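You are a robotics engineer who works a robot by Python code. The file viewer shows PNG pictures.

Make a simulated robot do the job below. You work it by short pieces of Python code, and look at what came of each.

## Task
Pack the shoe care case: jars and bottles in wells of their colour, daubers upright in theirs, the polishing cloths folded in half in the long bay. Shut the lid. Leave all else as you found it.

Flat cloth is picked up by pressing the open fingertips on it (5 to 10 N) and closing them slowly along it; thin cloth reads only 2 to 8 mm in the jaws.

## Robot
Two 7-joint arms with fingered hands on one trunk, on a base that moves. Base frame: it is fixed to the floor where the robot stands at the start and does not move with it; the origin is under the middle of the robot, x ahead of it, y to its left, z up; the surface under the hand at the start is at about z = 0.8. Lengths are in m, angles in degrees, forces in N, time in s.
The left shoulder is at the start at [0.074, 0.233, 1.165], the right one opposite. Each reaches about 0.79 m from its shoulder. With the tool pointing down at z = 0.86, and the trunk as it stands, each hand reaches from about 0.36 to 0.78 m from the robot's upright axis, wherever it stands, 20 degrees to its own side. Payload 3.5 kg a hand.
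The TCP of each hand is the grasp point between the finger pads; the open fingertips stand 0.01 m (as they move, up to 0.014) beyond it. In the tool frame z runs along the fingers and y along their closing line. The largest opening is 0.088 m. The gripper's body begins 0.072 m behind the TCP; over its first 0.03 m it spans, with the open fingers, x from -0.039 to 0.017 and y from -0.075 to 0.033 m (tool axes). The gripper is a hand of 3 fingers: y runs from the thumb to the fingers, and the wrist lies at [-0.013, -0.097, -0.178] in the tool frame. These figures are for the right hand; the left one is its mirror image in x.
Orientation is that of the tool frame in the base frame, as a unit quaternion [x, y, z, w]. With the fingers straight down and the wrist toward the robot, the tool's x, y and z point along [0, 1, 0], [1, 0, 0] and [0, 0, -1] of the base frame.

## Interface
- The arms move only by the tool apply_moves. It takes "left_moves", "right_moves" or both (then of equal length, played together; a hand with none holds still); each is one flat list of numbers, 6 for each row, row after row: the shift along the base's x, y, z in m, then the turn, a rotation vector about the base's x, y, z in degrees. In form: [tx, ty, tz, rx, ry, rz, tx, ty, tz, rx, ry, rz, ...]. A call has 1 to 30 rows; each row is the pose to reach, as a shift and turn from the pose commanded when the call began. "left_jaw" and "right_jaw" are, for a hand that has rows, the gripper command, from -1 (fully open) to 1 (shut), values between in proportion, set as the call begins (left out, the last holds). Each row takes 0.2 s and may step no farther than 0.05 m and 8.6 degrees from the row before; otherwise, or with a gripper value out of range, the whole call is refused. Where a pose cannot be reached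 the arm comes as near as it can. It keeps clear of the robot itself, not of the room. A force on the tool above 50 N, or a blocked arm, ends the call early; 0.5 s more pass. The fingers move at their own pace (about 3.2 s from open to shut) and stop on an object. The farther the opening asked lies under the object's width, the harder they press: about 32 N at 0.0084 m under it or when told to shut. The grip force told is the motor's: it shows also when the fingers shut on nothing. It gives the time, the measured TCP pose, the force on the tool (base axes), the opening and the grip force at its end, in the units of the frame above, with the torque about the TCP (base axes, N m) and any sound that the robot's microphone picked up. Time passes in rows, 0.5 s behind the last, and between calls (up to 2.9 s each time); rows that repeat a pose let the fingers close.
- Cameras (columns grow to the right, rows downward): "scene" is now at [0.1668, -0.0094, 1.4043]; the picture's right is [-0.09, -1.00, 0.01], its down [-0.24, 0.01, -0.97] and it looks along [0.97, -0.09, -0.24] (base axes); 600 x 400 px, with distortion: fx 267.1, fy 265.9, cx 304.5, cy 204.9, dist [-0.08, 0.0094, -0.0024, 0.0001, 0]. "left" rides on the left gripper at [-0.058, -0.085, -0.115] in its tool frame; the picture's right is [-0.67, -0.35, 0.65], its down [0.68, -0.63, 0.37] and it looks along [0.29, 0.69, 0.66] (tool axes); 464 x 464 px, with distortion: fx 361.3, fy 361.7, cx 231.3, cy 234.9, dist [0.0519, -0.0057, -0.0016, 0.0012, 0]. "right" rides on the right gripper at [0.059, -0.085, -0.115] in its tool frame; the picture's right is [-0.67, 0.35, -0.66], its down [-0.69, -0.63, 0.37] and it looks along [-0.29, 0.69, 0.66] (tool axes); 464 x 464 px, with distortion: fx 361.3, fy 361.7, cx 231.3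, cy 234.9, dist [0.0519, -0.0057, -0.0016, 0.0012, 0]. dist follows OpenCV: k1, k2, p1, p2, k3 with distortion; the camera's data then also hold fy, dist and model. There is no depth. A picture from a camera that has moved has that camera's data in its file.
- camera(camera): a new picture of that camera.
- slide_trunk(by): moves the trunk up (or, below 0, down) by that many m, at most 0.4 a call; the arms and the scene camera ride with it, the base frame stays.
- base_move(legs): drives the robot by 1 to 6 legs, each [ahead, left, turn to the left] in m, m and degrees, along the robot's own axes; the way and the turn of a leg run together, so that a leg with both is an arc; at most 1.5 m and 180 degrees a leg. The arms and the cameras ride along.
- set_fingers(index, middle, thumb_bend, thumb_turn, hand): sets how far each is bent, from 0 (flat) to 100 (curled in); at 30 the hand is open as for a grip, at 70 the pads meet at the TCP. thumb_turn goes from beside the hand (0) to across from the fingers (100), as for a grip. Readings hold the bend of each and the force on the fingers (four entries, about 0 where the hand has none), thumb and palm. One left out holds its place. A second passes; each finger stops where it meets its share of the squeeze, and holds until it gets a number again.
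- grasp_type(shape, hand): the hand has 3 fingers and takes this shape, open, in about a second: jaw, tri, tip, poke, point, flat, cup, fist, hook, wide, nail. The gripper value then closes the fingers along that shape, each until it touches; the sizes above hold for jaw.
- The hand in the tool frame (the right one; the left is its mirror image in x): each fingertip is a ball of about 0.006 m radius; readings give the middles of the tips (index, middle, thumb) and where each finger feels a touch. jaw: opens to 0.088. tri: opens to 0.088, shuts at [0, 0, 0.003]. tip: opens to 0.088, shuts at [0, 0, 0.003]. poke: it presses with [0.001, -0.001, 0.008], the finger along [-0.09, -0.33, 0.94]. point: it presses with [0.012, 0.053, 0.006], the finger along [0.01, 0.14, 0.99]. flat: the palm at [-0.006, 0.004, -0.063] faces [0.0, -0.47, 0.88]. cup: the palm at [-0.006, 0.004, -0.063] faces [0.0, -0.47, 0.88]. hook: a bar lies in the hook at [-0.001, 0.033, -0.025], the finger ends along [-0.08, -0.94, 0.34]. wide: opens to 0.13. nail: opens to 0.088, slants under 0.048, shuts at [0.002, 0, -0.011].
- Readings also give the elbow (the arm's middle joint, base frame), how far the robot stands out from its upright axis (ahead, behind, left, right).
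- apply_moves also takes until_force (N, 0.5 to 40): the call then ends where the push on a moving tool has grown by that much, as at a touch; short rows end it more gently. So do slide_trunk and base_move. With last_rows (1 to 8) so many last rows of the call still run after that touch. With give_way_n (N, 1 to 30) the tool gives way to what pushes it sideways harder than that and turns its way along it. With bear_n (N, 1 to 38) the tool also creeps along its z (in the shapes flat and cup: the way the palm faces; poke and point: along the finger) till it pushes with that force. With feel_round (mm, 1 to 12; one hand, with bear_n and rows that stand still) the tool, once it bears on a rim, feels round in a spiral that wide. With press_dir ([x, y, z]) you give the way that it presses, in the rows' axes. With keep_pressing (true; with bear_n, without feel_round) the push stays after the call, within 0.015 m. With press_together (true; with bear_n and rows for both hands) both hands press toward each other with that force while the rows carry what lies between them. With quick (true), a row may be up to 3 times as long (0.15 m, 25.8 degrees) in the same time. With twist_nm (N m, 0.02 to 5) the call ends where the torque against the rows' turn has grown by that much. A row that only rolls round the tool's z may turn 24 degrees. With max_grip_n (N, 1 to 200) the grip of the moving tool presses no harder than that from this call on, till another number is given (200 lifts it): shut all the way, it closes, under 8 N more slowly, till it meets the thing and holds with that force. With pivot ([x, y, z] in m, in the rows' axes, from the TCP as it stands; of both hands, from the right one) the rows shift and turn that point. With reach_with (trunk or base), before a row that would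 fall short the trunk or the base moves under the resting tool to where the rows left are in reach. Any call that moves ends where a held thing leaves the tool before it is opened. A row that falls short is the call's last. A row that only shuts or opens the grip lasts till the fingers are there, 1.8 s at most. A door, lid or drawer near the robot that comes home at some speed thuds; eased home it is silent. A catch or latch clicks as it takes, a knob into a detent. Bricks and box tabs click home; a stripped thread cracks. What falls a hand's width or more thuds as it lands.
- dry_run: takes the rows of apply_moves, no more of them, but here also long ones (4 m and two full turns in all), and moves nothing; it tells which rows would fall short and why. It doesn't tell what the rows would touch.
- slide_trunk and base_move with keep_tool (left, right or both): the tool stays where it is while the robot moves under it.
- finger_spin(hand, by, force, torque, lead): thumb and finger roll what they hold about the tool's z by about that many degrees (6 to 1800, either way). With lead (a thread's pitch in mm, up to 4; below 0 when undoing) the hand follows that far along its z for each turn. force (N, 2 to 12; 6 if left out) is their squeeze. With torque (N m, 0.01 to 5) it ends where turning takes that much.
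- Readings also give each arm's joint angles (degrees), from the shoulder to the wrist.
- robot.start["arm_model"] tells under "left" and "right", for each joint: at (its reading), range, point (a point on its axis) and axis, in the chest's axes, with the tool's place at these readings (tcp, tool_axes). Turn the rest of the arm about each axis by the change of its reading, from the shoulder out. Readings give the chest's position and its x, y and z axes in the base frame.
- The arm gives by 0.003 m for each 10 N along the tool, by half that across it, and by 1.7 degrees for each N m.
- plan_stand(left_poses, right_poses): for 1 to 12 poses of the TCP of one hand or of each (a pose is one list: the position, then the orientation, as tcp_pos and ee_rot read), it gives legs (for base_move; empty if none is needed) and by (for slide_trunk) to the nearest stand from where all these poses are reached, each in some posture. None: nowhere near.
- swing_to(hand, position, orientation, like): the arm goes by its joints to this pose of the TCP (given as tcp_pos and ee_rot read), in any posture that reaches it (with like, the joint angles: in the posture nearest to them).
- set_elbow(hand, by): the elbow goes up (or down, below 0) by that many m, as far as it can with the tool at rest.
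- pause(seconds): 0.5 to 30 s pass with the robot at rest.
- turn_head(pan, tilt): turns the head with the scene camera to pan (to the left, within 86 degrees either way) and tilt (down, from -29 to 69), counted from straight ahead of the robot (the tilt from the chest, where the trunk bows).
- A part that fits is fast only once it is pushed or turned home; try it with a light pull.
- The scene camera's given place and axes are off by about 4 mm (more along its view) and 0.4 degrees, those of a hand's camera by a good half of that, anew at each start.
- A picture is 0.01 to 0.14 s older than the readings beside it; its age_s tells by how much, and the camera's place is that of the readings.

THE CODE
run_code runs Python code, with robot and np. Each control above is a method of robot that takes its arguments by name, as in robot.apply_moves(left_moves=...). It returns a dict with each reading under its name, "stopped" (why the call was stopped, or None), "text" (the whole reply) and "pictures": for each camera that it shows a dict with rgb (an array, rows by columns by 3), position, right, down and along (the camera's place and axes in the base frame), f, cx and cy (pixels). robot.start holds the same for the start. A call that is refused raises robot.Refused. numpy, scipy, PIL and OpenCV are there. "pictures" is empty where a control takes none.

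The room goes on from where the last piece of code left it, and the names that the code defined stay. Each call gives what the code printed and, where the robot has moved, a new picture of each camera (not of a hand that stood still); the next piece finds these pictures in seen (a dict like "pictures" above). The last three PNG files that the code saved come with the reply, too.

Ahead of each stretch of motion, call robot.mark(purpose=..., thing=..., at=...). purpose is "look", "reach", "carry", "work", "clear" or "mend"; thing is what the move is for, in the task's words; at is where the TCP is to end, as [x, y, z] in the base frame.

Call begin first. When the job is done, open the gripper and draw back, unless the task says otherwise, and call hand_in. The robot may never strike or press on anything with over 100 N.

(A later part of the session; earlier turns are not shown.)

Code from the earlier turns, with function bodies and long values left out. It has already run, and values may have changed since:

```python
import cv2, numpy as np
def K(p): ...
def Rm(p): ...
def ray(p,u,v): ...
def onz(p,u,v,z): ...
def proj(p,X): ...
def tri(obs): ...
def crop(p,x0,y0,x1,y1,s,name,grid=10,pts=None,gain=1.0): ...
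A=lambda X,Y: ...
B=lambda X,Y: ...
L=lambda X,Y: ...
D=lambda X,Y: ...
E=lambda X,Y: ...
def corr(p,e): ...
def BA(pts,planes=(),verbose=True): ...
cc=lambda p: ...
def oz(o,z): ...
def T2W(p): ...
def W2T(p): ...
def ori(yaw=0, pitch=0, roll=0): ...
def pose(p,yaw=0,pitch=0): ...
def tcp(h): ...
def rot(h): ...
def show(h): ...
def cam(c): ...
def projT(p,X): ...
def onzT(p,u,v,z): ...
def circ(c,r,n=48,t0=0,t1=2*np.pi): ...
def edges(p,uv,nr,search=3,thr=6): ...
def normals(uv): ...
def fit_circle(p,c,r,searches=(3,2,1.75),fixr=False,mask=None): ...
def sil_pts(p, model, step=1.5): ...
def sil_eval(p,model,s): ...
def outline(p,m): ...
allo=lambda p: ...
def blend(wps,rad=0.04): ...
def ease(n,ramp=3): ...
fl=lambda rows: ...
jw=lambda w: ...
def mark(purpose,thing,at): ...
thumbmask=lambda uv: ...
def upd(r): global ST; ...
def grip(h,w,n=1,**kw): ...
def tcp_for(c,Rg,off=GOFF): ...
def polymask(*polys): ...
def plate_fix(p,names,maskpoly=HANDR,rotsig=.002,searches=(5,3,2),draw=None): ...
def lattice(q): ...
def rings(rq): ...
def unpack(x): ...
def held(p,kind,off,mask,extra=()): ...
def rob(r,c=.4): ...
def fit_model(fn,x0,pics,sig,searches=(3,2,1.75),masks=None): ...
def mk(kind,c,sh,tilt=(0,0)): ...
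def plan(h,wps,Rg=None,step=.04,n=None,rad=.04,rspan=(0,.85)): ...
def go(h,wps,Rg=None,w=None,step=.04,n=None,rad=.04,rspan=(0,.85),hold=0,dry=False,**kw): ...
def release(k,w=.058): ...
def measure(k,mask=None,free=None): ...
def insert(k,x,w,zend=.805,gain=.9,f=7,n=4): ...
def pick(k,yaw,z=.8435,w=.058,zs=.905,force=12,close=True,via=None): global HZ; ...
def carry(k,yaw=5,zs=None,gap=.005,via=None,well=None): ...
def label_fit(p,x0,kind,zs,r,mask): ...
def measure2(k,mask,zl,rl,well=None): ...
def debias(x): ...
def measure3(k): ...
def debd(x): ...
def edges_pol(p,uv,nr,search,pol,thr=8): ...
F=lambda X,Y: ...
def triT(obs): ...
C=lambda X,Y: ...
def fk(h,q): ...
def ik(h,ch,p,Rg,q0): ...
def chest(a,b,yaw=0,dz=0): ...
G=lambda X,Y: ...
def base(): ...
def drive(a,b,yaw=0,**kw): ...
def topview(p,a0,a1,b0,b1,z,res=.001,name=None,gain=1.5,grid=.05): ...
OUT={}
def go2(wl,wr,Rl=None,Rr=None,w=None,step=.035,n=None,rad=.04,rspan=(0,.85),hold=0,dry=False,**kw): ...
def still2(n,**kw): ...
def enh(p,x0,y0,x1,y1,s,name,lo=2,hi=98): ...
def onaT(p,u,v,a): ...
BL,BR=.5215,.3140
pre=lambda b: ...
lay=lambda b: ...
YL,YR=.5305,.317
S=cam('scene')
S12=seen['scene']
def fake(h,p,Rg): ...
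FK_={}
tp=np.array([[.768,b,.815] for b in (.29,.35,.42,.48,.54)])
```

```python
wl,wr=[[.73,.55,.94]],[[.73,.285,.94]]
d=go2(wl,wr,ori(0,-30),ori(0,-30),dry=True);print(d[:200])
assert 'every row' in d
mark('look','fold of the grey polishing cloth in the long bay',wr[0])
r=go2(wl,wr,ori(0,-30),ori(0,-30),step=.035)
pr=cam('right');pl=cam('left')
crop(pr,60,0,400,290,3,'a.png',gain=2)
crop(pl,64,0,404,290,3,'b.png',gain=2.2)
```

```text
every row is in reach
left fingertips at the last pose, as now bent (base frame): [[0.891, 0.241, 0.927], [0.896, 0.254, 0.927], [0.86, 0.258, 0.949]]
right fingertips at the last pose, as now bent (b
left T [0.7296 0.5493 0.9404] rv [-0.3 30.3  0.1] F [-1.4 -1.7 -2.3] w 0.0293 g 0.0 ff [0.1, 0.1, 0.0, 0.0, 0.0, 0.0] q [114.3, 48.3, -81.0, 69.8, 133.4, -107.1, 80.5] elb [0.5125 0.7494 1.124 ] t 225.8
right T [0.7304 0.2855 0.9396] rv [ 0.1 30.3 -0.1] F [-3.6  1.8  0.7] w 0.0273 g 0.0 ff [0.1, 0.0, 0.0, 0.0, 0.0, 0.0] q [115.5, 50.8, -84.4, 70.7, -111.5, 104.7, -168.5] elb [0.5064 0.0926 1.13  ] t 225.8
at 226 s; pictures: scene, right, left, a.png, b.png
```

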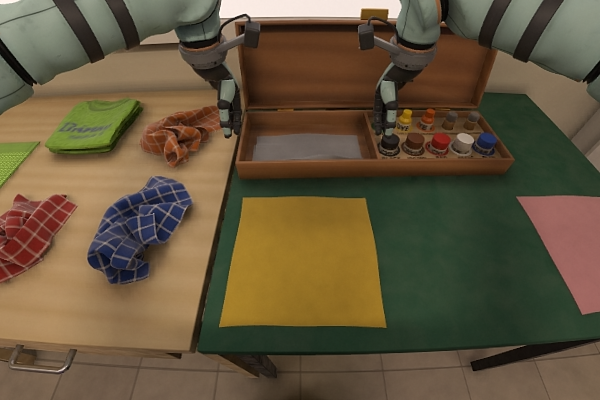

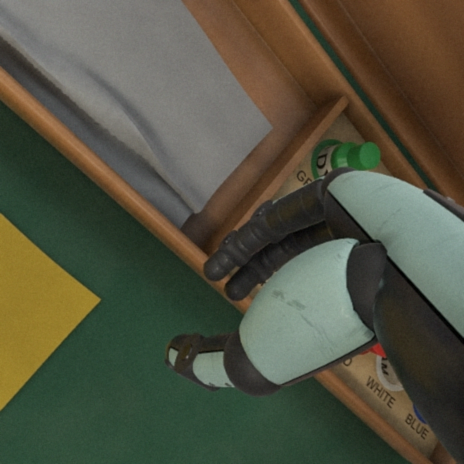

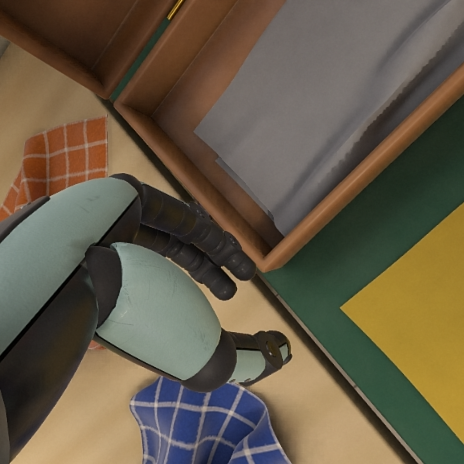

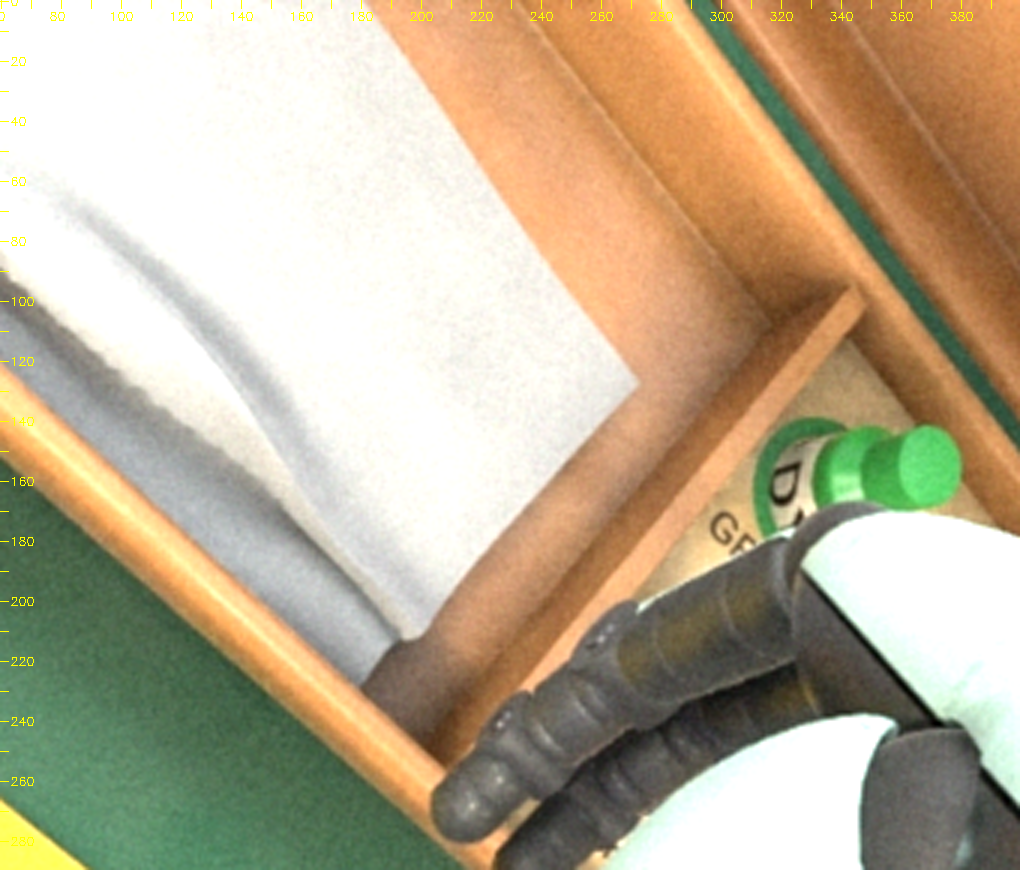

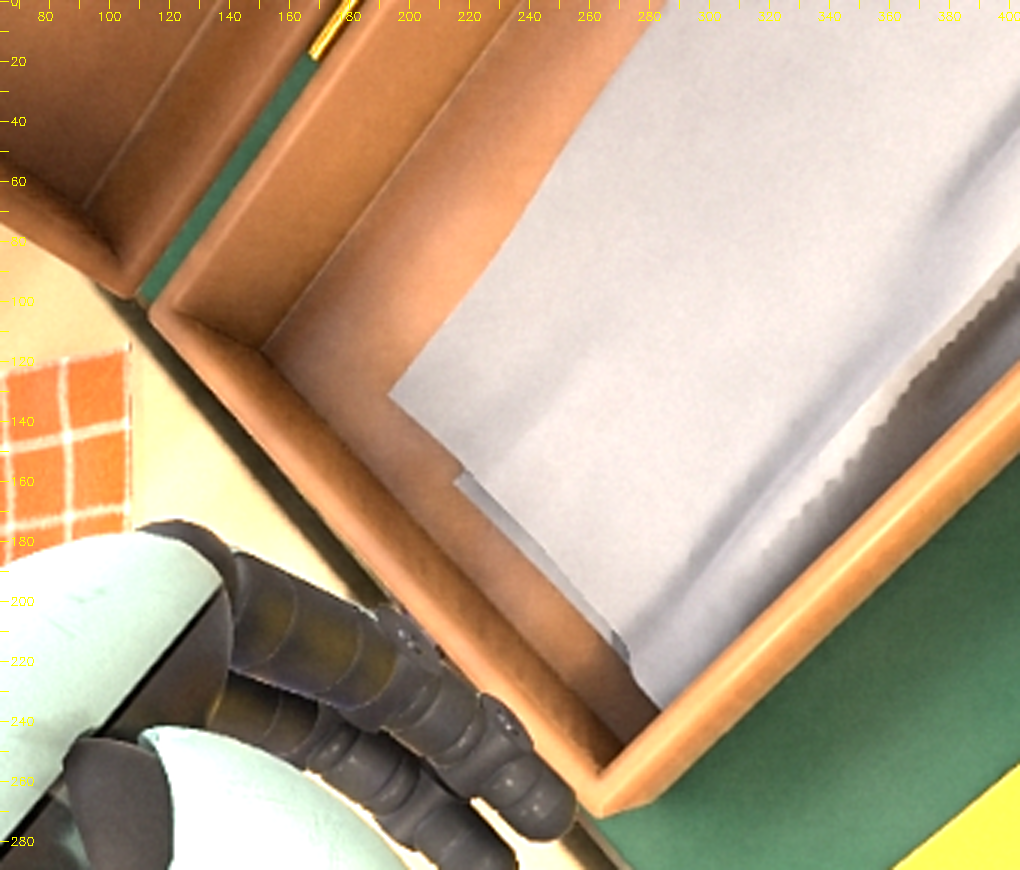

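```python
RGa,LGa=pr,pl
topview(pr,.73,.95,.25,.46,.812,res=.0003,name='a.png',grid=.02,gain=1.4)
topview(pl,.73,.95,.37,.58,.812,res=.0003,name='b.png',grid=.02,gain=1.7)
```

```text
at 226 s; pictures: a.png, b.png
```

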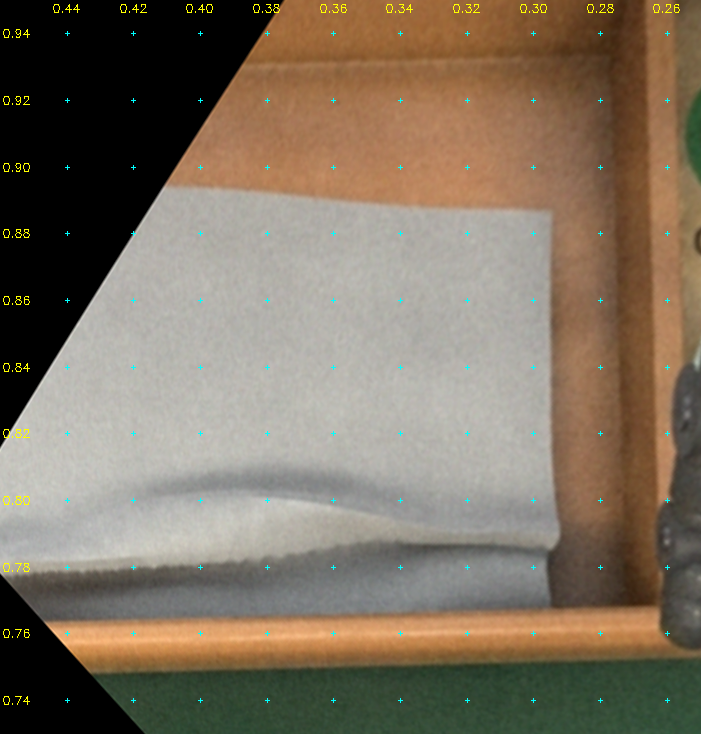

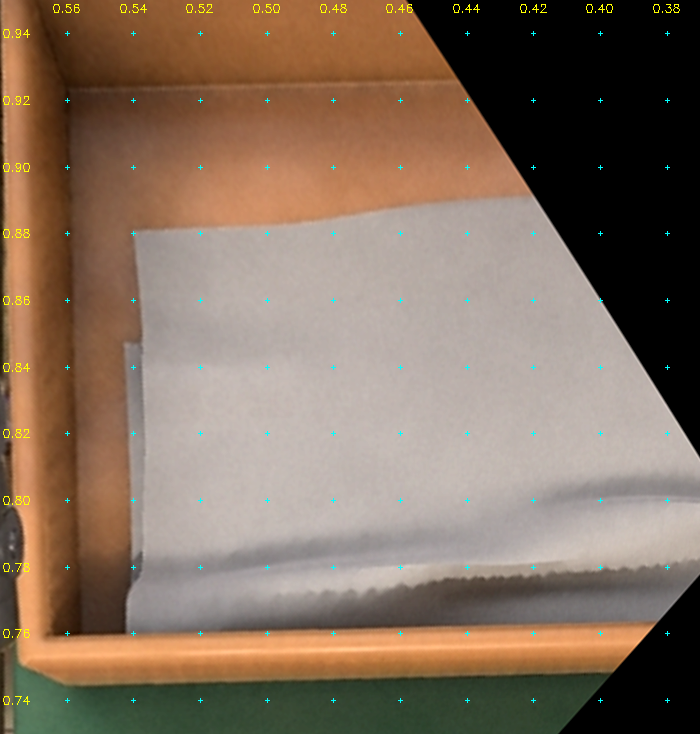

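```python
mark('mend','grey polishing cloth (halves uneven, take it out to refold)',[.849,.316,.82])
wl=[[.80,.519,.90],[.843,.519,.87],[.843,.519,.8235]];wr=[[.80,.316,.90],[.849,.316,.87],[.849,.316,.8235]]
d=go2(wl,wr,ori(0),ori(0),dry=True,rspan=(0,.6));print(d[:100]);assert 'every row' in d
r=go2(wl,wr,ori(0),ori(0),w=.061,step=.02,rad=.02,rspan=(0,.6),max_grip_n=200)
r=still2(5,bear_n=9)
```

```text
every row is in reach
left fingertips at the last pose, as now bent (base frame): [[0.99, 0.171, 0.8
left T [0.8438 0.5198 0.8231] rv [ 0.1 -0.1 -0. ] F [-0.2 -0.3  0.3] w 0.0597 g 0.0 ff [0.0, 0.0, 0.1, 0.0, 0.1, 0.0] q [101.6, 38.9, -82.9, 65.6, 82.2, -68.6, 78.1] elb [0.5292 0.7226 1.046 ] t 228.7
right T [0.8487 0.3157 0.8226] rv [-0.2 -0.  -0. ] F [-0.6 -0.1  1. ] w 0.0628 g 0.0 ff [0.1, 0.1, 0.0, 0.0, 0.0, 0.0] q [100.0, 40.3, -80.6, 65.0, -135.8, 68.6, -142.5] elb [0.5273 0.1221 1.041 ] t 228.7
left T [0.8435 0.5192 0.8172] rv [ 0.  0. -0.] F [1.  1.2 9.5] w 0.0597 g 0.0 ff [0.0, 0.1, 0.0, 0.0, 0.0, 0.1] q [100.9, 38.1, -82.8, 64.4, 81.7, -67.9, 77.5] elb [0.5303 0.7198 1.042 ] t 230.2
right T [0.8482 0.316  0.8187] rv [-0.2 -0.1 -0. ] F [-0.2  0.7  8.6] w 0.0585 g 0.2 ff [0.0, 0.1, 0.0, 0.1, 0.0, 0.0] q [99.5, 39.7, -80.7, 64.2, -135.9, 67.9, -142.4] elb [0.5279 0.1234 1.038 ] t 230.2
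[[-0.0048, 0.0368, 0.0025], [0.009, 0.0368, 0.0032], [0.0006, -0.0376, 0.0015]] [[0.0051, 0.0357, 0.0034], [-0.0088, 0.0362, 0.0027], [-0.0001, -0.0371, 0.0019]]
at 230 s; pictures: scene, right, left
```

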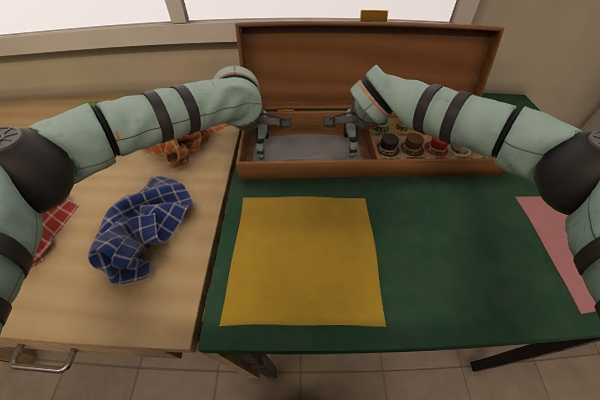

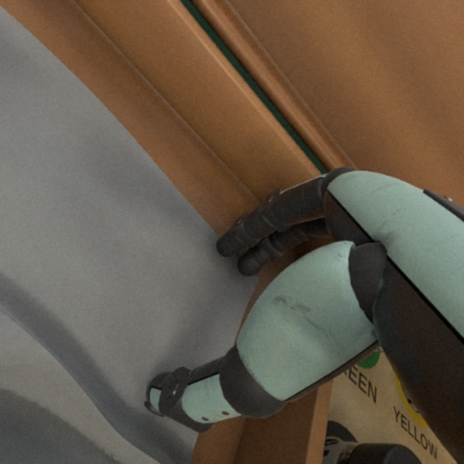

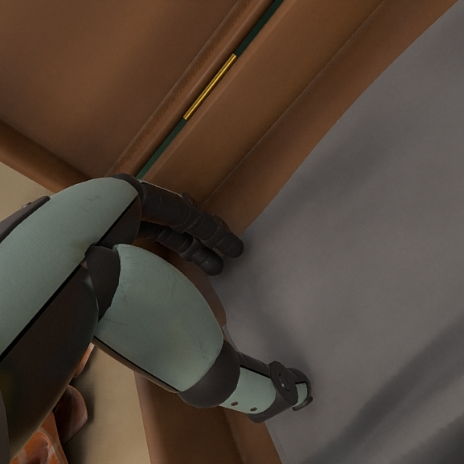

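```python
r=still2(3,bear_n=9,left_jaw=1,right_jaw=1,max_grip_n=20)
pr=cam('right');pl=cam('left')
crop(pr,60,150,330,420,3,'a.png',gain=1.8)
crop(pl,134,150,404,420,3,'b.png',gain=1.9)
```

```text
left T [0.8444 0.5194 0.8167] rv [-0.1 -0.5 -0. ] F [ 3.3 -1.7 12.4] w 0.0051 g 19.9 ff [0.0, 0.1, 0.0, 0.0, 0.0, 0.0] q [100.7, 38.1, -82.8, 64.4, 81.0, -67.4, 77.7] elb [0.5303 0.7198 1.041 ] t 234.1
right T [0.8492 0.3164 0.8199] rv [-0.3 -0.6  0.1] F [3.1 1.5 9.1] w 0.0016 g 20.4 ff [0.0, 0.0, 0.0, 0.0, 0.0, 0.0] q [99.5, 39.8, -80.8, 64.3, -136.1, 67.6, -142.2] elb [0.5279 0.1234 1.038 ] t 234.1
[[-0.0047, 0.0041, 0.0017], [0.0086, 0.0017, 0.0018], [-0.0017, -0.0075, 0.0017]] [[0.0043, 0.001, 0.0025], [-0.01, 0.0049, 0.0033], [-0.0002, -0.0096, 0.001]]
at 234 s; pictures: scene, right, left, a.png, b.png
```

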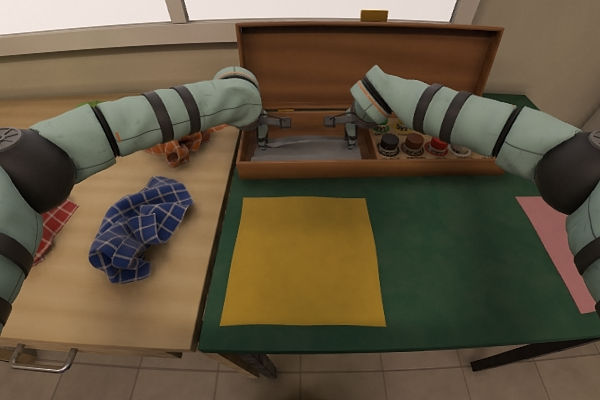

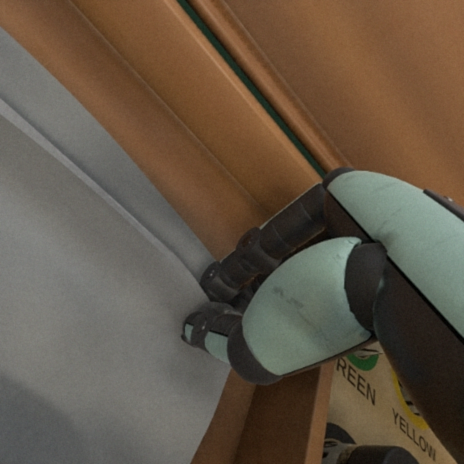

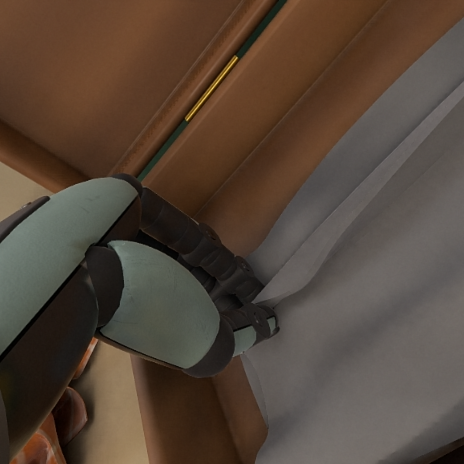

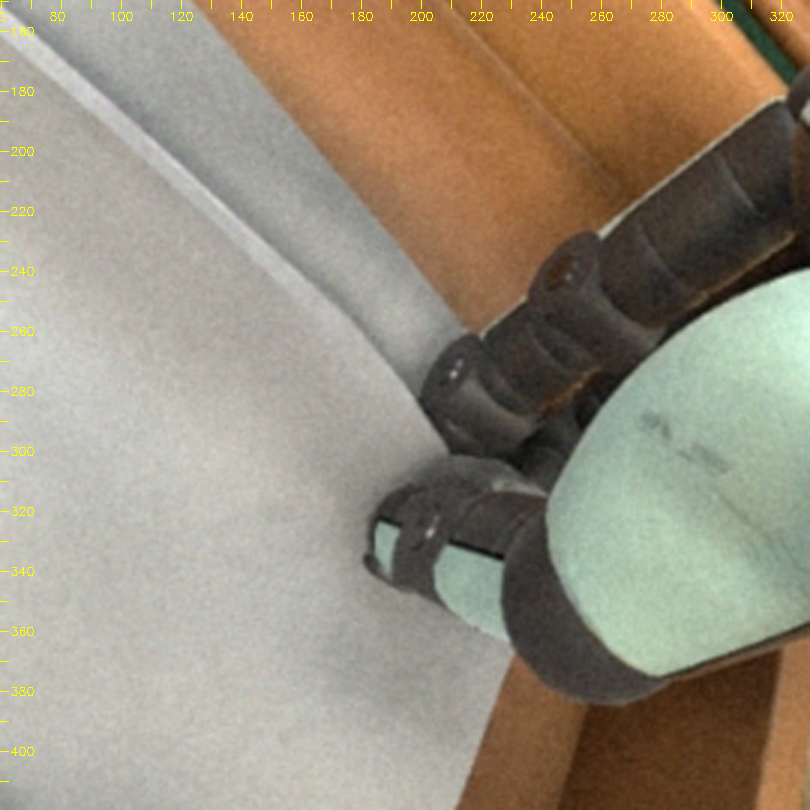

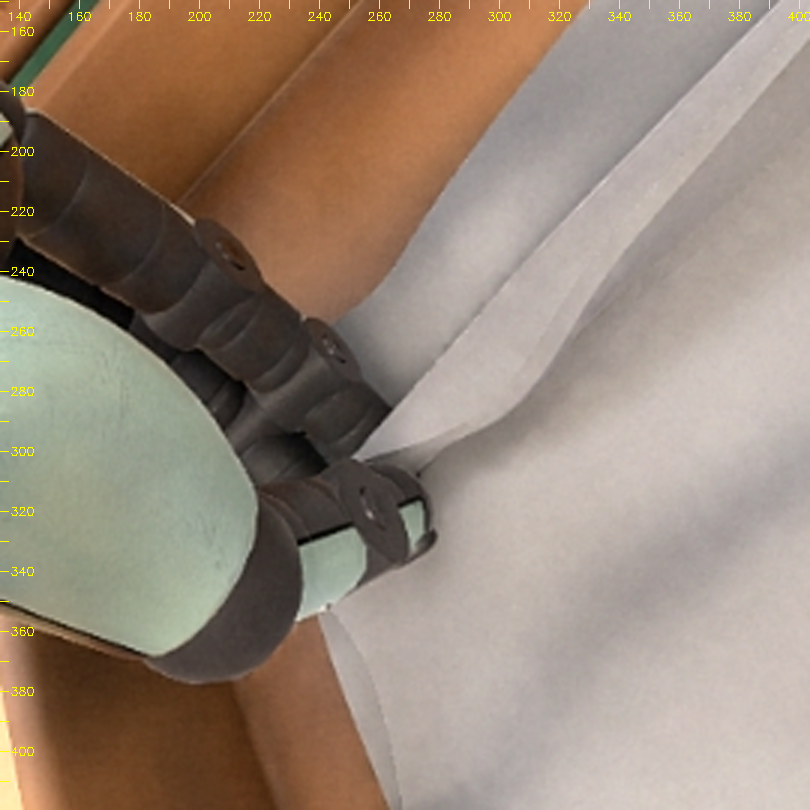

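```python
mark('mend','grey polishing cloth (lift out to spread it)',[.80,.316,1.07])
wl=[[.842,.519,.90],[.79,.519,1.07]];wr=[[.847,.316,.90],[.79,.316,1.07]]
d=go2(wl,wr,ori(0),ori(0),dry=True);print(d[:100]);assert 'every row' in d
r=go2(wl,wr,ori(0),ori(0),step=.02)
S=cam('scene');crop(S,200,0,420,200,5,'a.png',gain=1.8)
```

```text
every row is in reach
left fingertips at the last pose, as now bent (base frame): [[0.924, 0.197, 1.
left T [0.7898 0.5185 1.0641] rv [ 0.1  0.3 -0. ] F [-0.1 -0.3 -1. ] w 0.0 g 20.0 ff [0.0, 0.0, 0.1, 0.0, 0.0, 0.1] q [123.5, 47.8, -75.9, 71.4, 109.4, -96.9, 81.5] elb [0.5008 0.7353 1.17  ] t 238.2
right T [0.7896 0.3156 1.0641] rv [0.3 0.4 0.1] F [-0.8 -0.5 -0.2] w 0.0 g 20.3 ff [0.1, 0.1, 0.0, 0.0, 0.0, 0.0] q [124.7, 51.2, -79.3, 73.0, -125.2, 93.7, -157.1] elb [0.4927 0.1034 1.176 ] t 238.2
at 239 s; pictures: scene, right, left, a.png
```

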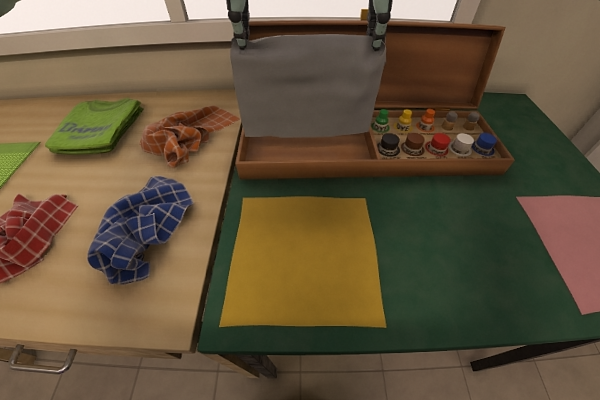

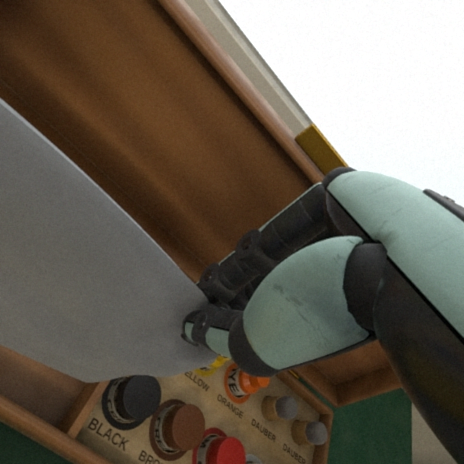

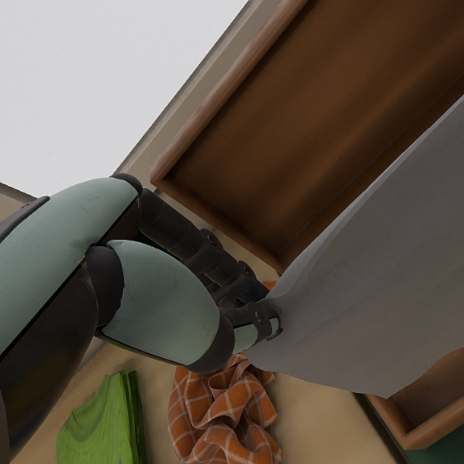

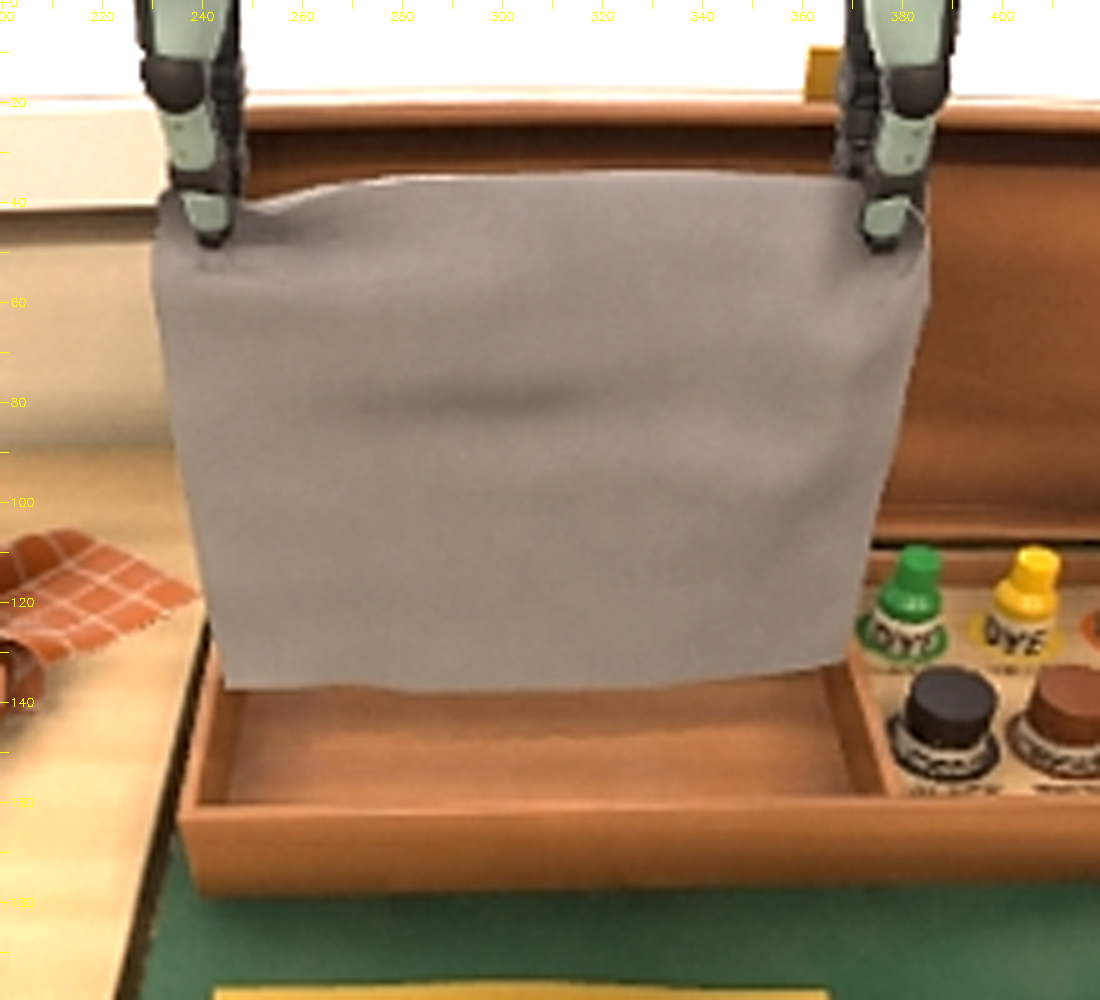

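```python
pr=cam('right');pl=cam('left')
print(triT([(S,244.3,137),(pl,386,398)]),triT([(S,368.5,132),(pr,85,383)]))
wl=[[.55,.519,1.05]];wr=[[.55,.316,1.05]]
d=go2(wl,wr,ori(0),ori(0),dry=True);print(d[:100]);assert 'every row' in d
mark('mend','grey polishing cloth (spread it on the table)',[.675,.034,.81])
r=go2(wl,wr,ori(0),ori(0),step=.028)
c,hd=base()
r=drive(.03,c[1]-(.4175-.1355))
```

```text
(array([0.7706, 0.5392, 0.8941]), [array([0.5, 0.1]), array([-1.2,  0.7])]) (array([0.7838, 0.2962, 0.8965]), [array([-0.2,  0. ]), array([0.3, 0.2])])
every row is in reach
left fingertips at the last pose, as now bent (base frame): [[0.699, 0.283, 1.
left T [0.5496 0.5199 1.0501] rv [ 0.  -0.2 -0. ] F [ 1.  -0.4  0.3] w 0.0 g 19.8 ff [0.1, 0.0, 0.0, 0.0, 0.0, 0.0] q [139.0, 69.0, -80.3, 129.2, 125.5, -104.6, 124.1] elb [0.4195 0.8187 1.229 ] t 243.0
right T [0.5492 0.3157 1.0503] rv [ 0.2  0.4 -0. ] F [0.5 1.5 1.1] w 0.0 g 20.2 ff [0.1, 0.0, 0.0, 0.0, 0.0, 0.0] q [132.3, 71.9, -72.8, 130.3, -123.2, 109.5, -126.6] elb [0.4218 0.0173 1.208 ] t 243.0
base (array([0.0314, 0.1425]), np.float64(0.0040365627010316985)) [0.0804, 0.1218, -21.0]
left T [0.4662 0.2372 1.0493] rv [-0.2 -0.   0.1] F [ 0.  -3.2  0. ] w 0.0 g 19.7 ff [0.1, 0.0, 0.0, 0.0, 0.1, 0.1] q [139.0, 69.0, -80.3, 129.2, 125.6, -104.6, 124.1] elb [0.3351 0.5335 1.229 ] t 245.5
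right T [0.4665 0.0331 1.0502] rv [-0.2  0.1  0.1] F [-0.4  0.7 -0.3] w 0.0 g 20.2 ff [0.0, 0.0, 0.0, 0.0, 0.0, 0.1] q [132.4, 71.9, -72.9, 130.4, -123.6, 109.6, -126.6] elb [ 0.3374 -0.2679  1.209 ] t 245.5
at 246 s; pictures: scene, right, left
```

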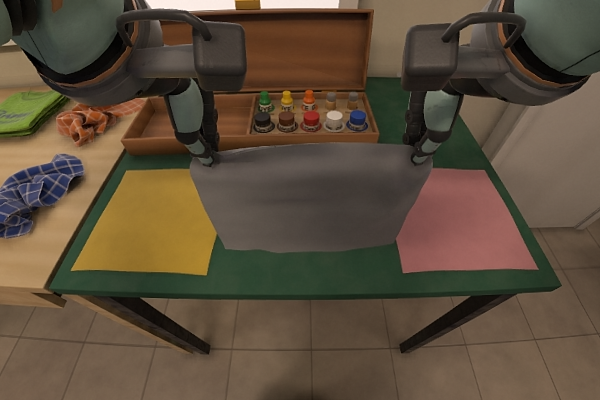

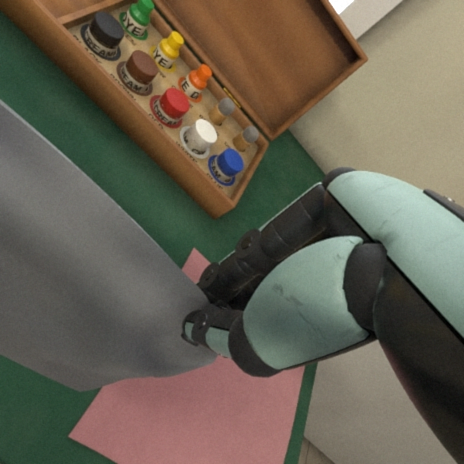

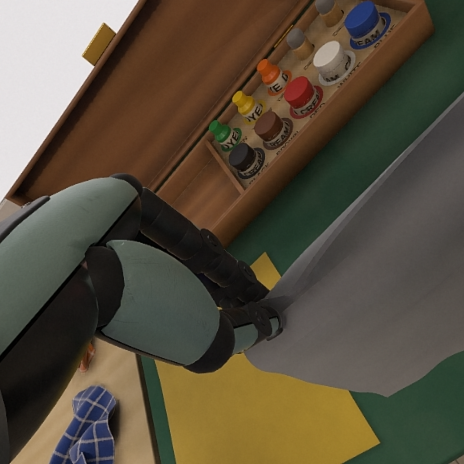

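```python
bl_,br_=.2385,.0345
out=lambda b:[[.463,b,.975],[.49,b,.952],[.555,b,.90],[.61,b,.845],[.634,b,.8145]]
d=go2(out(bl_),out(br_),ori(0),ori(0),dry=True);print(d[:100]);assert 'every row' in d
r=go2(out(bl_),out(br_),ori(0),ori(0),step=.018,rad=.02)
S=cam('scene');topview(S,.38,.78,-.1,.37,.802,res=.0006,name='c.png')
pr=cam('right');pl=cam('left')
crop(pr,60,150,330,420,3,'a.png',gain=1.8)
crop(pl,134,150,404,420,3,'b.png',gain=1.9)
```

```text
every row is in reach
left fingertips at the last pose, as now bent (base frame): [[0.676, -0.012, 0
left T [0.6328 0.2357 0.8154] rv [ 0.  0. -0.] F [ 0.  -1.5  1.3] w 0.0 g 19.9 ff [0.0, 0.1, 0.0, 0.0, 0.1, 0.0] q [102.0, 53.0, -87.3, 104.6, 76.4, -80.6, 108.4] elb [0.4221 0.5048 1.068 ] t 251.9
right T [0.6328 0.032  0.8155] rv [-0.   0.2 -0. ] F [-0.4  2.5  3.2] w 0.0 g 20.2 ff [0.1, 0.0, 0.0, 0.0, 0.2, 0.0] q [101.5, 55.6, -87.6, 105.7, -148.8, 79.0, -118.1] elb [ 0.4153 -0.2337  1.07  ] t 251.9
at 252 s; pictures: scene, right, left, c.png, a.png, b.png
```

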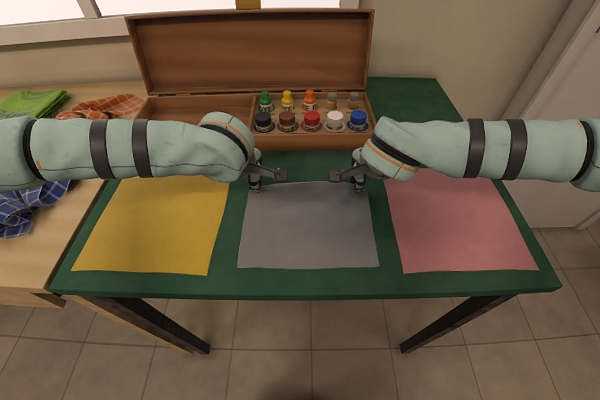

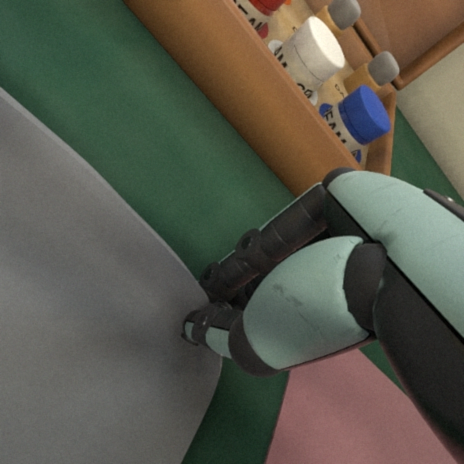

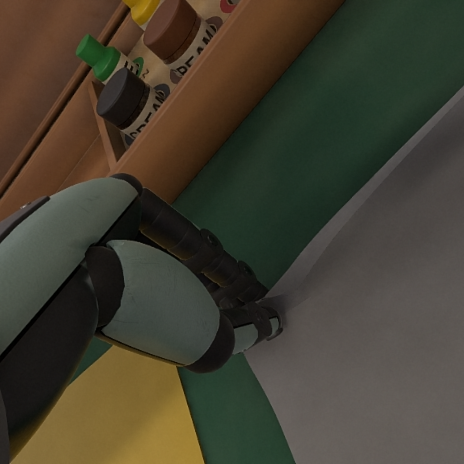

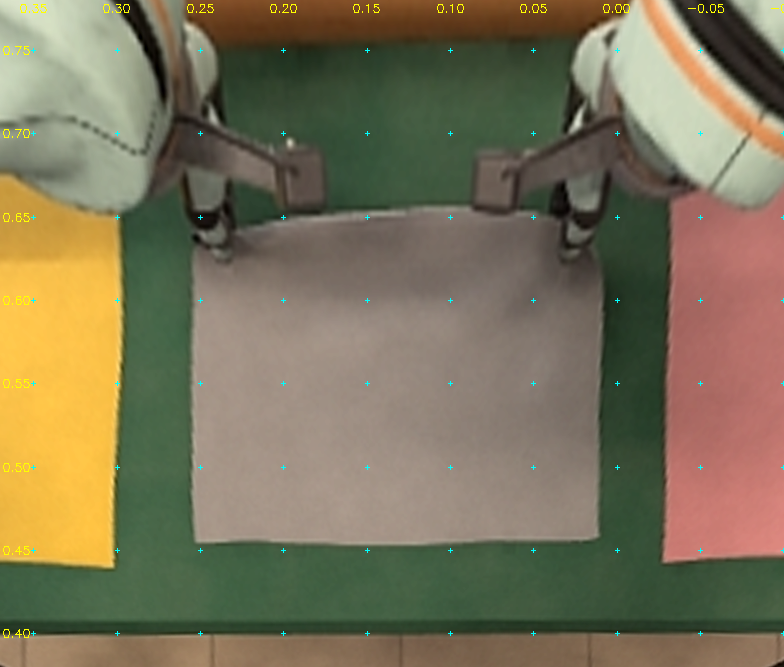

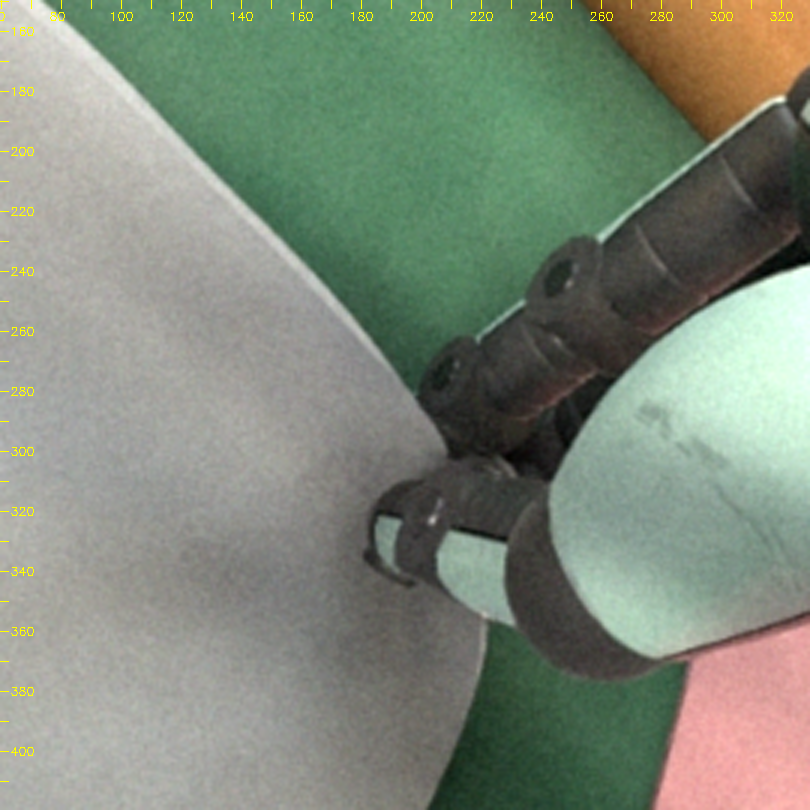

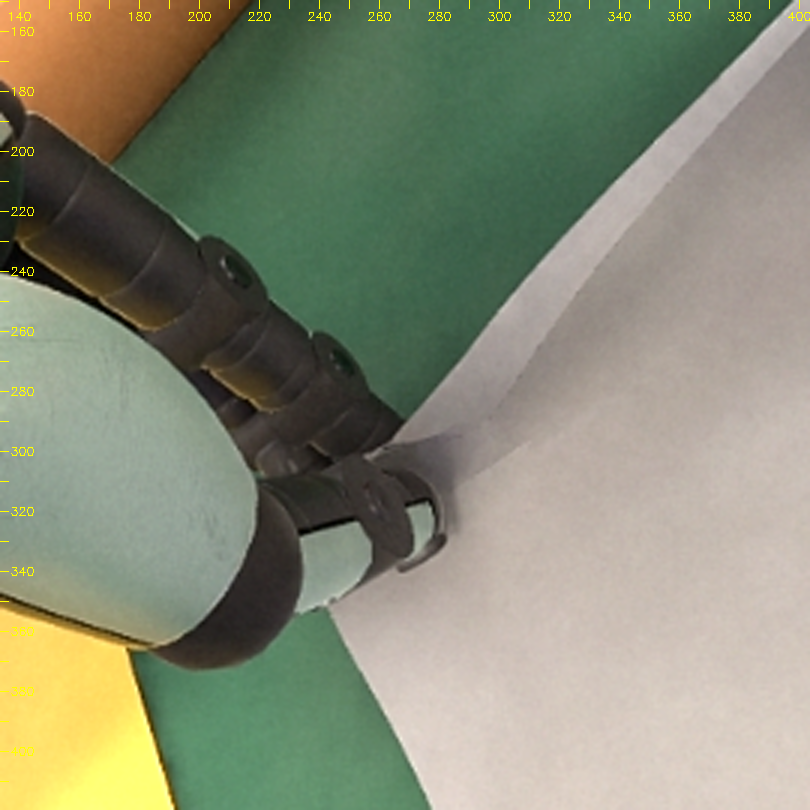

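```python
mark('mend','grey polishing cloth (pinch at the midline)',[.5815,.031,.81])
r=still2(1,left_jaw=jw(.016),right_jaw=jw(.016),max_grip_n=200)
r=go2([[.633,.235,.85],[.5815,.234,.855]],[[.633,.031,.85],[.5815,.031,.855]],ori(0),ori(0),w=.064,n=9,rad=.02)
S=cam('scene');topview(S,.38,.78,-.1,.37,.802,res=.0006,name='c.png')
```

```text
left T [0.6329 0.2357 0.8148] rv [-0.1 -0.1 -0. ] F [ 0.  -0.9  0.7] w 0.0172 g 0.1 ff [0.1, 0.0, 0.1, 0.1, 0.0, 0.1] q [101.9, 53.0, -87.4, 104.6, 76.2, -80.6, 108.5] elb [0.4221 0.5048 1.067 ] t 253.1
right T [0.633  0.0321 0.8143] rv [ 0.  0. -0.] F [-0.6  1.8  1.8] w 0.0172 g 0.1 ff [0.1, 0.0, 0.1, 0.0, 0.1, 0.0] q [101.4, 55.6, -87.6, 105.7, -149.0, 79.0, -117.9] elb [ 0.4163 -0.2333  1.069 ] t 253.1
[[-0.0046, 0.0141, 0.0031], [0.0089, 0.0135, 0.0029], [-0.0001, -0.0149, 0.0017]] [[0.0049, 0.0135, 0.0029], [-0.0089, 0.0131, 0.0027], [0.0007, -0.0143, 0.0016]]
left T [0.5818 0.2346 0.8555] rv [-0.1 -0.1  0.1] F [0.9 0.8 0.2] w 0.0647 g 0.1 ff [0.1, 0.1, 0.1, 0.0, 0.0, 0.1] q [107.2, 57.9, -86.7, 117.6, 82.9, -88.7, 117.6] elb [0.4101 0.5195 1.099 ] t 255.2
right T [0.5813 0.0307 0.855 ] rv [ 0.  0. -0.] F [ 0.4 -1.4 -0.2] w 0.0655 g 0.1 ff [0.0, 0.0, 0.0, 0.1, 0.0, 0.0] q [106.8, 61.2, -87.3, 119.0, -148.4, 86.7, -115.1] elb [ 0.4015 -0.2508  1.101 ] t 255.2
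at 255 s; pictures: scene, right, left, c.png
```

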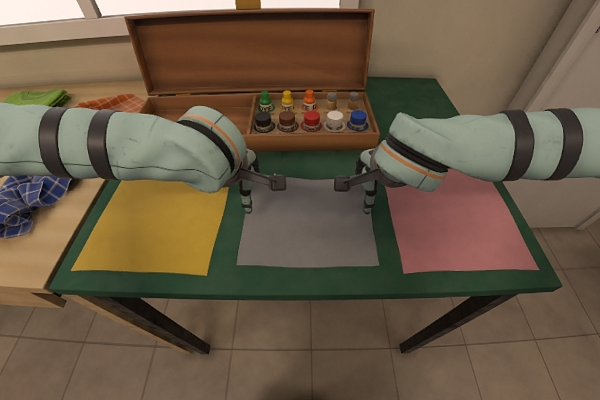

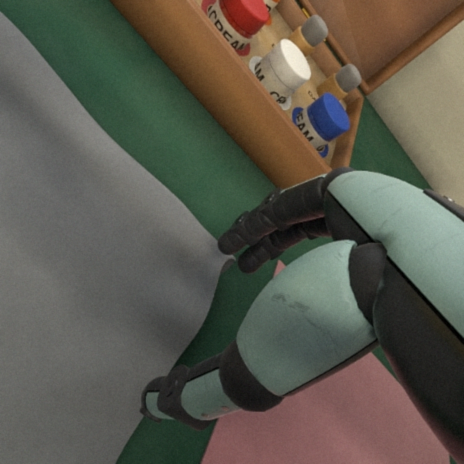

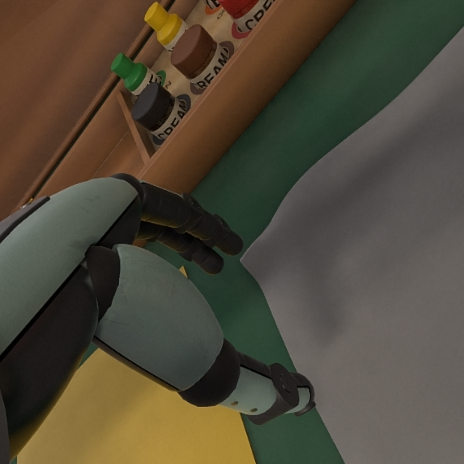

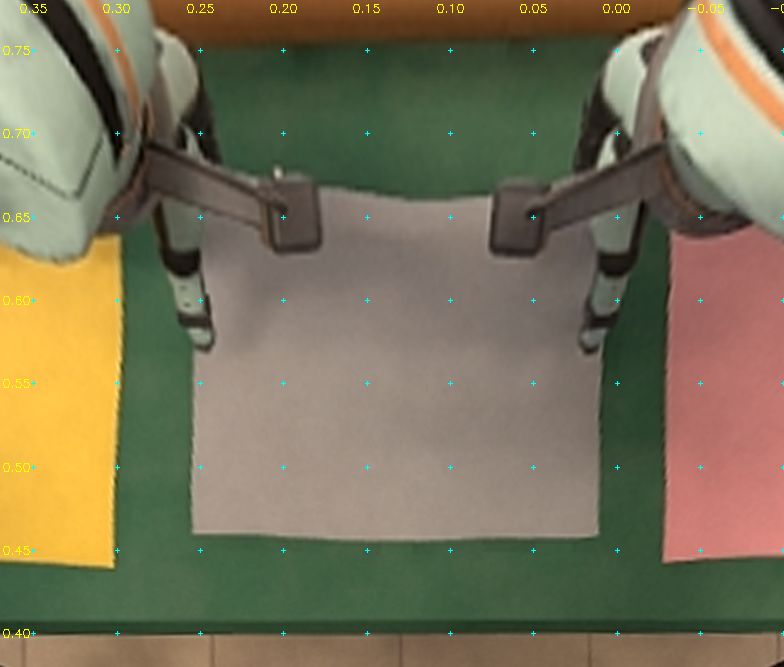

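```python
r=go2([[.5855,.234,.8135]],[[.585,.031,.8135]],ori(0),ori(0),step=.015)
r=still2(4,bear_n=10)
r=still2(2,bear_n=10,left_jaw=1,right_jaw=1,max_grip_n=20)
S=cam('scene');topview(S,.38,.78,-.1,.37,.802,res=.0006,name='c.png')
pr=cam('right');pl=cam('left')
crop(pr,60,150,330,420,3,'a.png',gain=1.8)
crop(pl,134,150,404,420,3,'b.png',gain=1.9)
```

```text
left T [0.585  0.2334 0.8134] rv [-0.1 -0.1 -0. ] F [ 0.7 -1.3  0.1] w 0.0647 g 0.0 ff [0.0, 0.1, 0.0, 0.0, 0.0, 0.0] q [102.0, 55.3, -88.2, 115.8, 75.8, -86.7, 118.7] elb [0.4163 0.5144 1.071 ] t 256.6
right T [0.5856 0.0313 0.8132] rv [-0.   0.2 -0. ] F [-1.6 -0.1  1.5] w 0.0655 g 0.1 ff [0.0, 0.1, 0.0, 0.0, 0.0, 0.1] q [102.2, 58.6, -89.4, 117.1, -153.5, 83.9, -111.8] elb [ 0.4083 -0.246   1.076 ] t 256.6
left T [0.585  0.2331 0.8095] rv [ 0.4 -0.7 -0.1] F [ 0.3 -0.3  8.7] w 0.0628 g 0.1 ff [0.0, 0.0, 0.1, 0.1, 0.1, 0.0] q [101.4, 54.7, -88.5, 115.3, 74.6, -86.8, 118.9] elb [0.418  0.5129 1.067 ] t 257.9
right T [0.5851 0.0315 0.811 ] rv [ 0.  -0.6 -0. ] F [-0.8 -0.9  9.2] w 0.0659 g 0.1 ff [0.0, 0.0, 0.1, 0.0, 0.0, 0.1] q [101.8, 58.3, -89.7, 116.9, -154.7, 83.7, -111.2] elb [ 0.4079 -0.2451  1.074 ] t 257.9
[[-0.0052, 0.038, 0.0031], [0.0094, 0.0376, 0.0028], [0.0006, -0.0391, 0.0018]] [[0.0057, 0.0376, 0.0028], [-0.0092, 0.0377, 0.0031], [0.0002, -0.0386, 0.0032]]
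left T [0.5859 0.2335 0.8077] rv [ 0.4 -0.3 -0. ] F [ 3.6 -2.6  7.2] w 0.0168 g 20.1 ff [0.0, 0.0, 0.0, 0.0, 0.0, 0.1] q [101.3, 54.6, -88.5, 115.1, 74.9, -86.7, 118.6] elb [0.418  0.5129 1.067 ] t 261.2
right T [0.5859 0.0318 0.8097] rv [ 0.2 -0.4 -0. ] F [0.2 0.6 9.2] w 0.016 g 20.0 ff [0.0, 0.1, 0.1, 0.0, 0.0, 0.1] q [101.6, 58.4, -89.6, 116.9, -154.6, 83.6, -111.1] elb [ 0.4083 -0.246   1.073 ] t 261.2
[[-0.0032, 0.0038, 0.0013], [0.0087, 0.0162, 0.001], [0.0001, -0.0082, 0.0003]] [[0.0047, 0.0115, 0.0019], [-0.0092, 0.0157, 0.0019], [0.0019, -0.0007, -0.0021]]
at 262 s; pictures: scene, right, left, c.png, a.png, b.png
```

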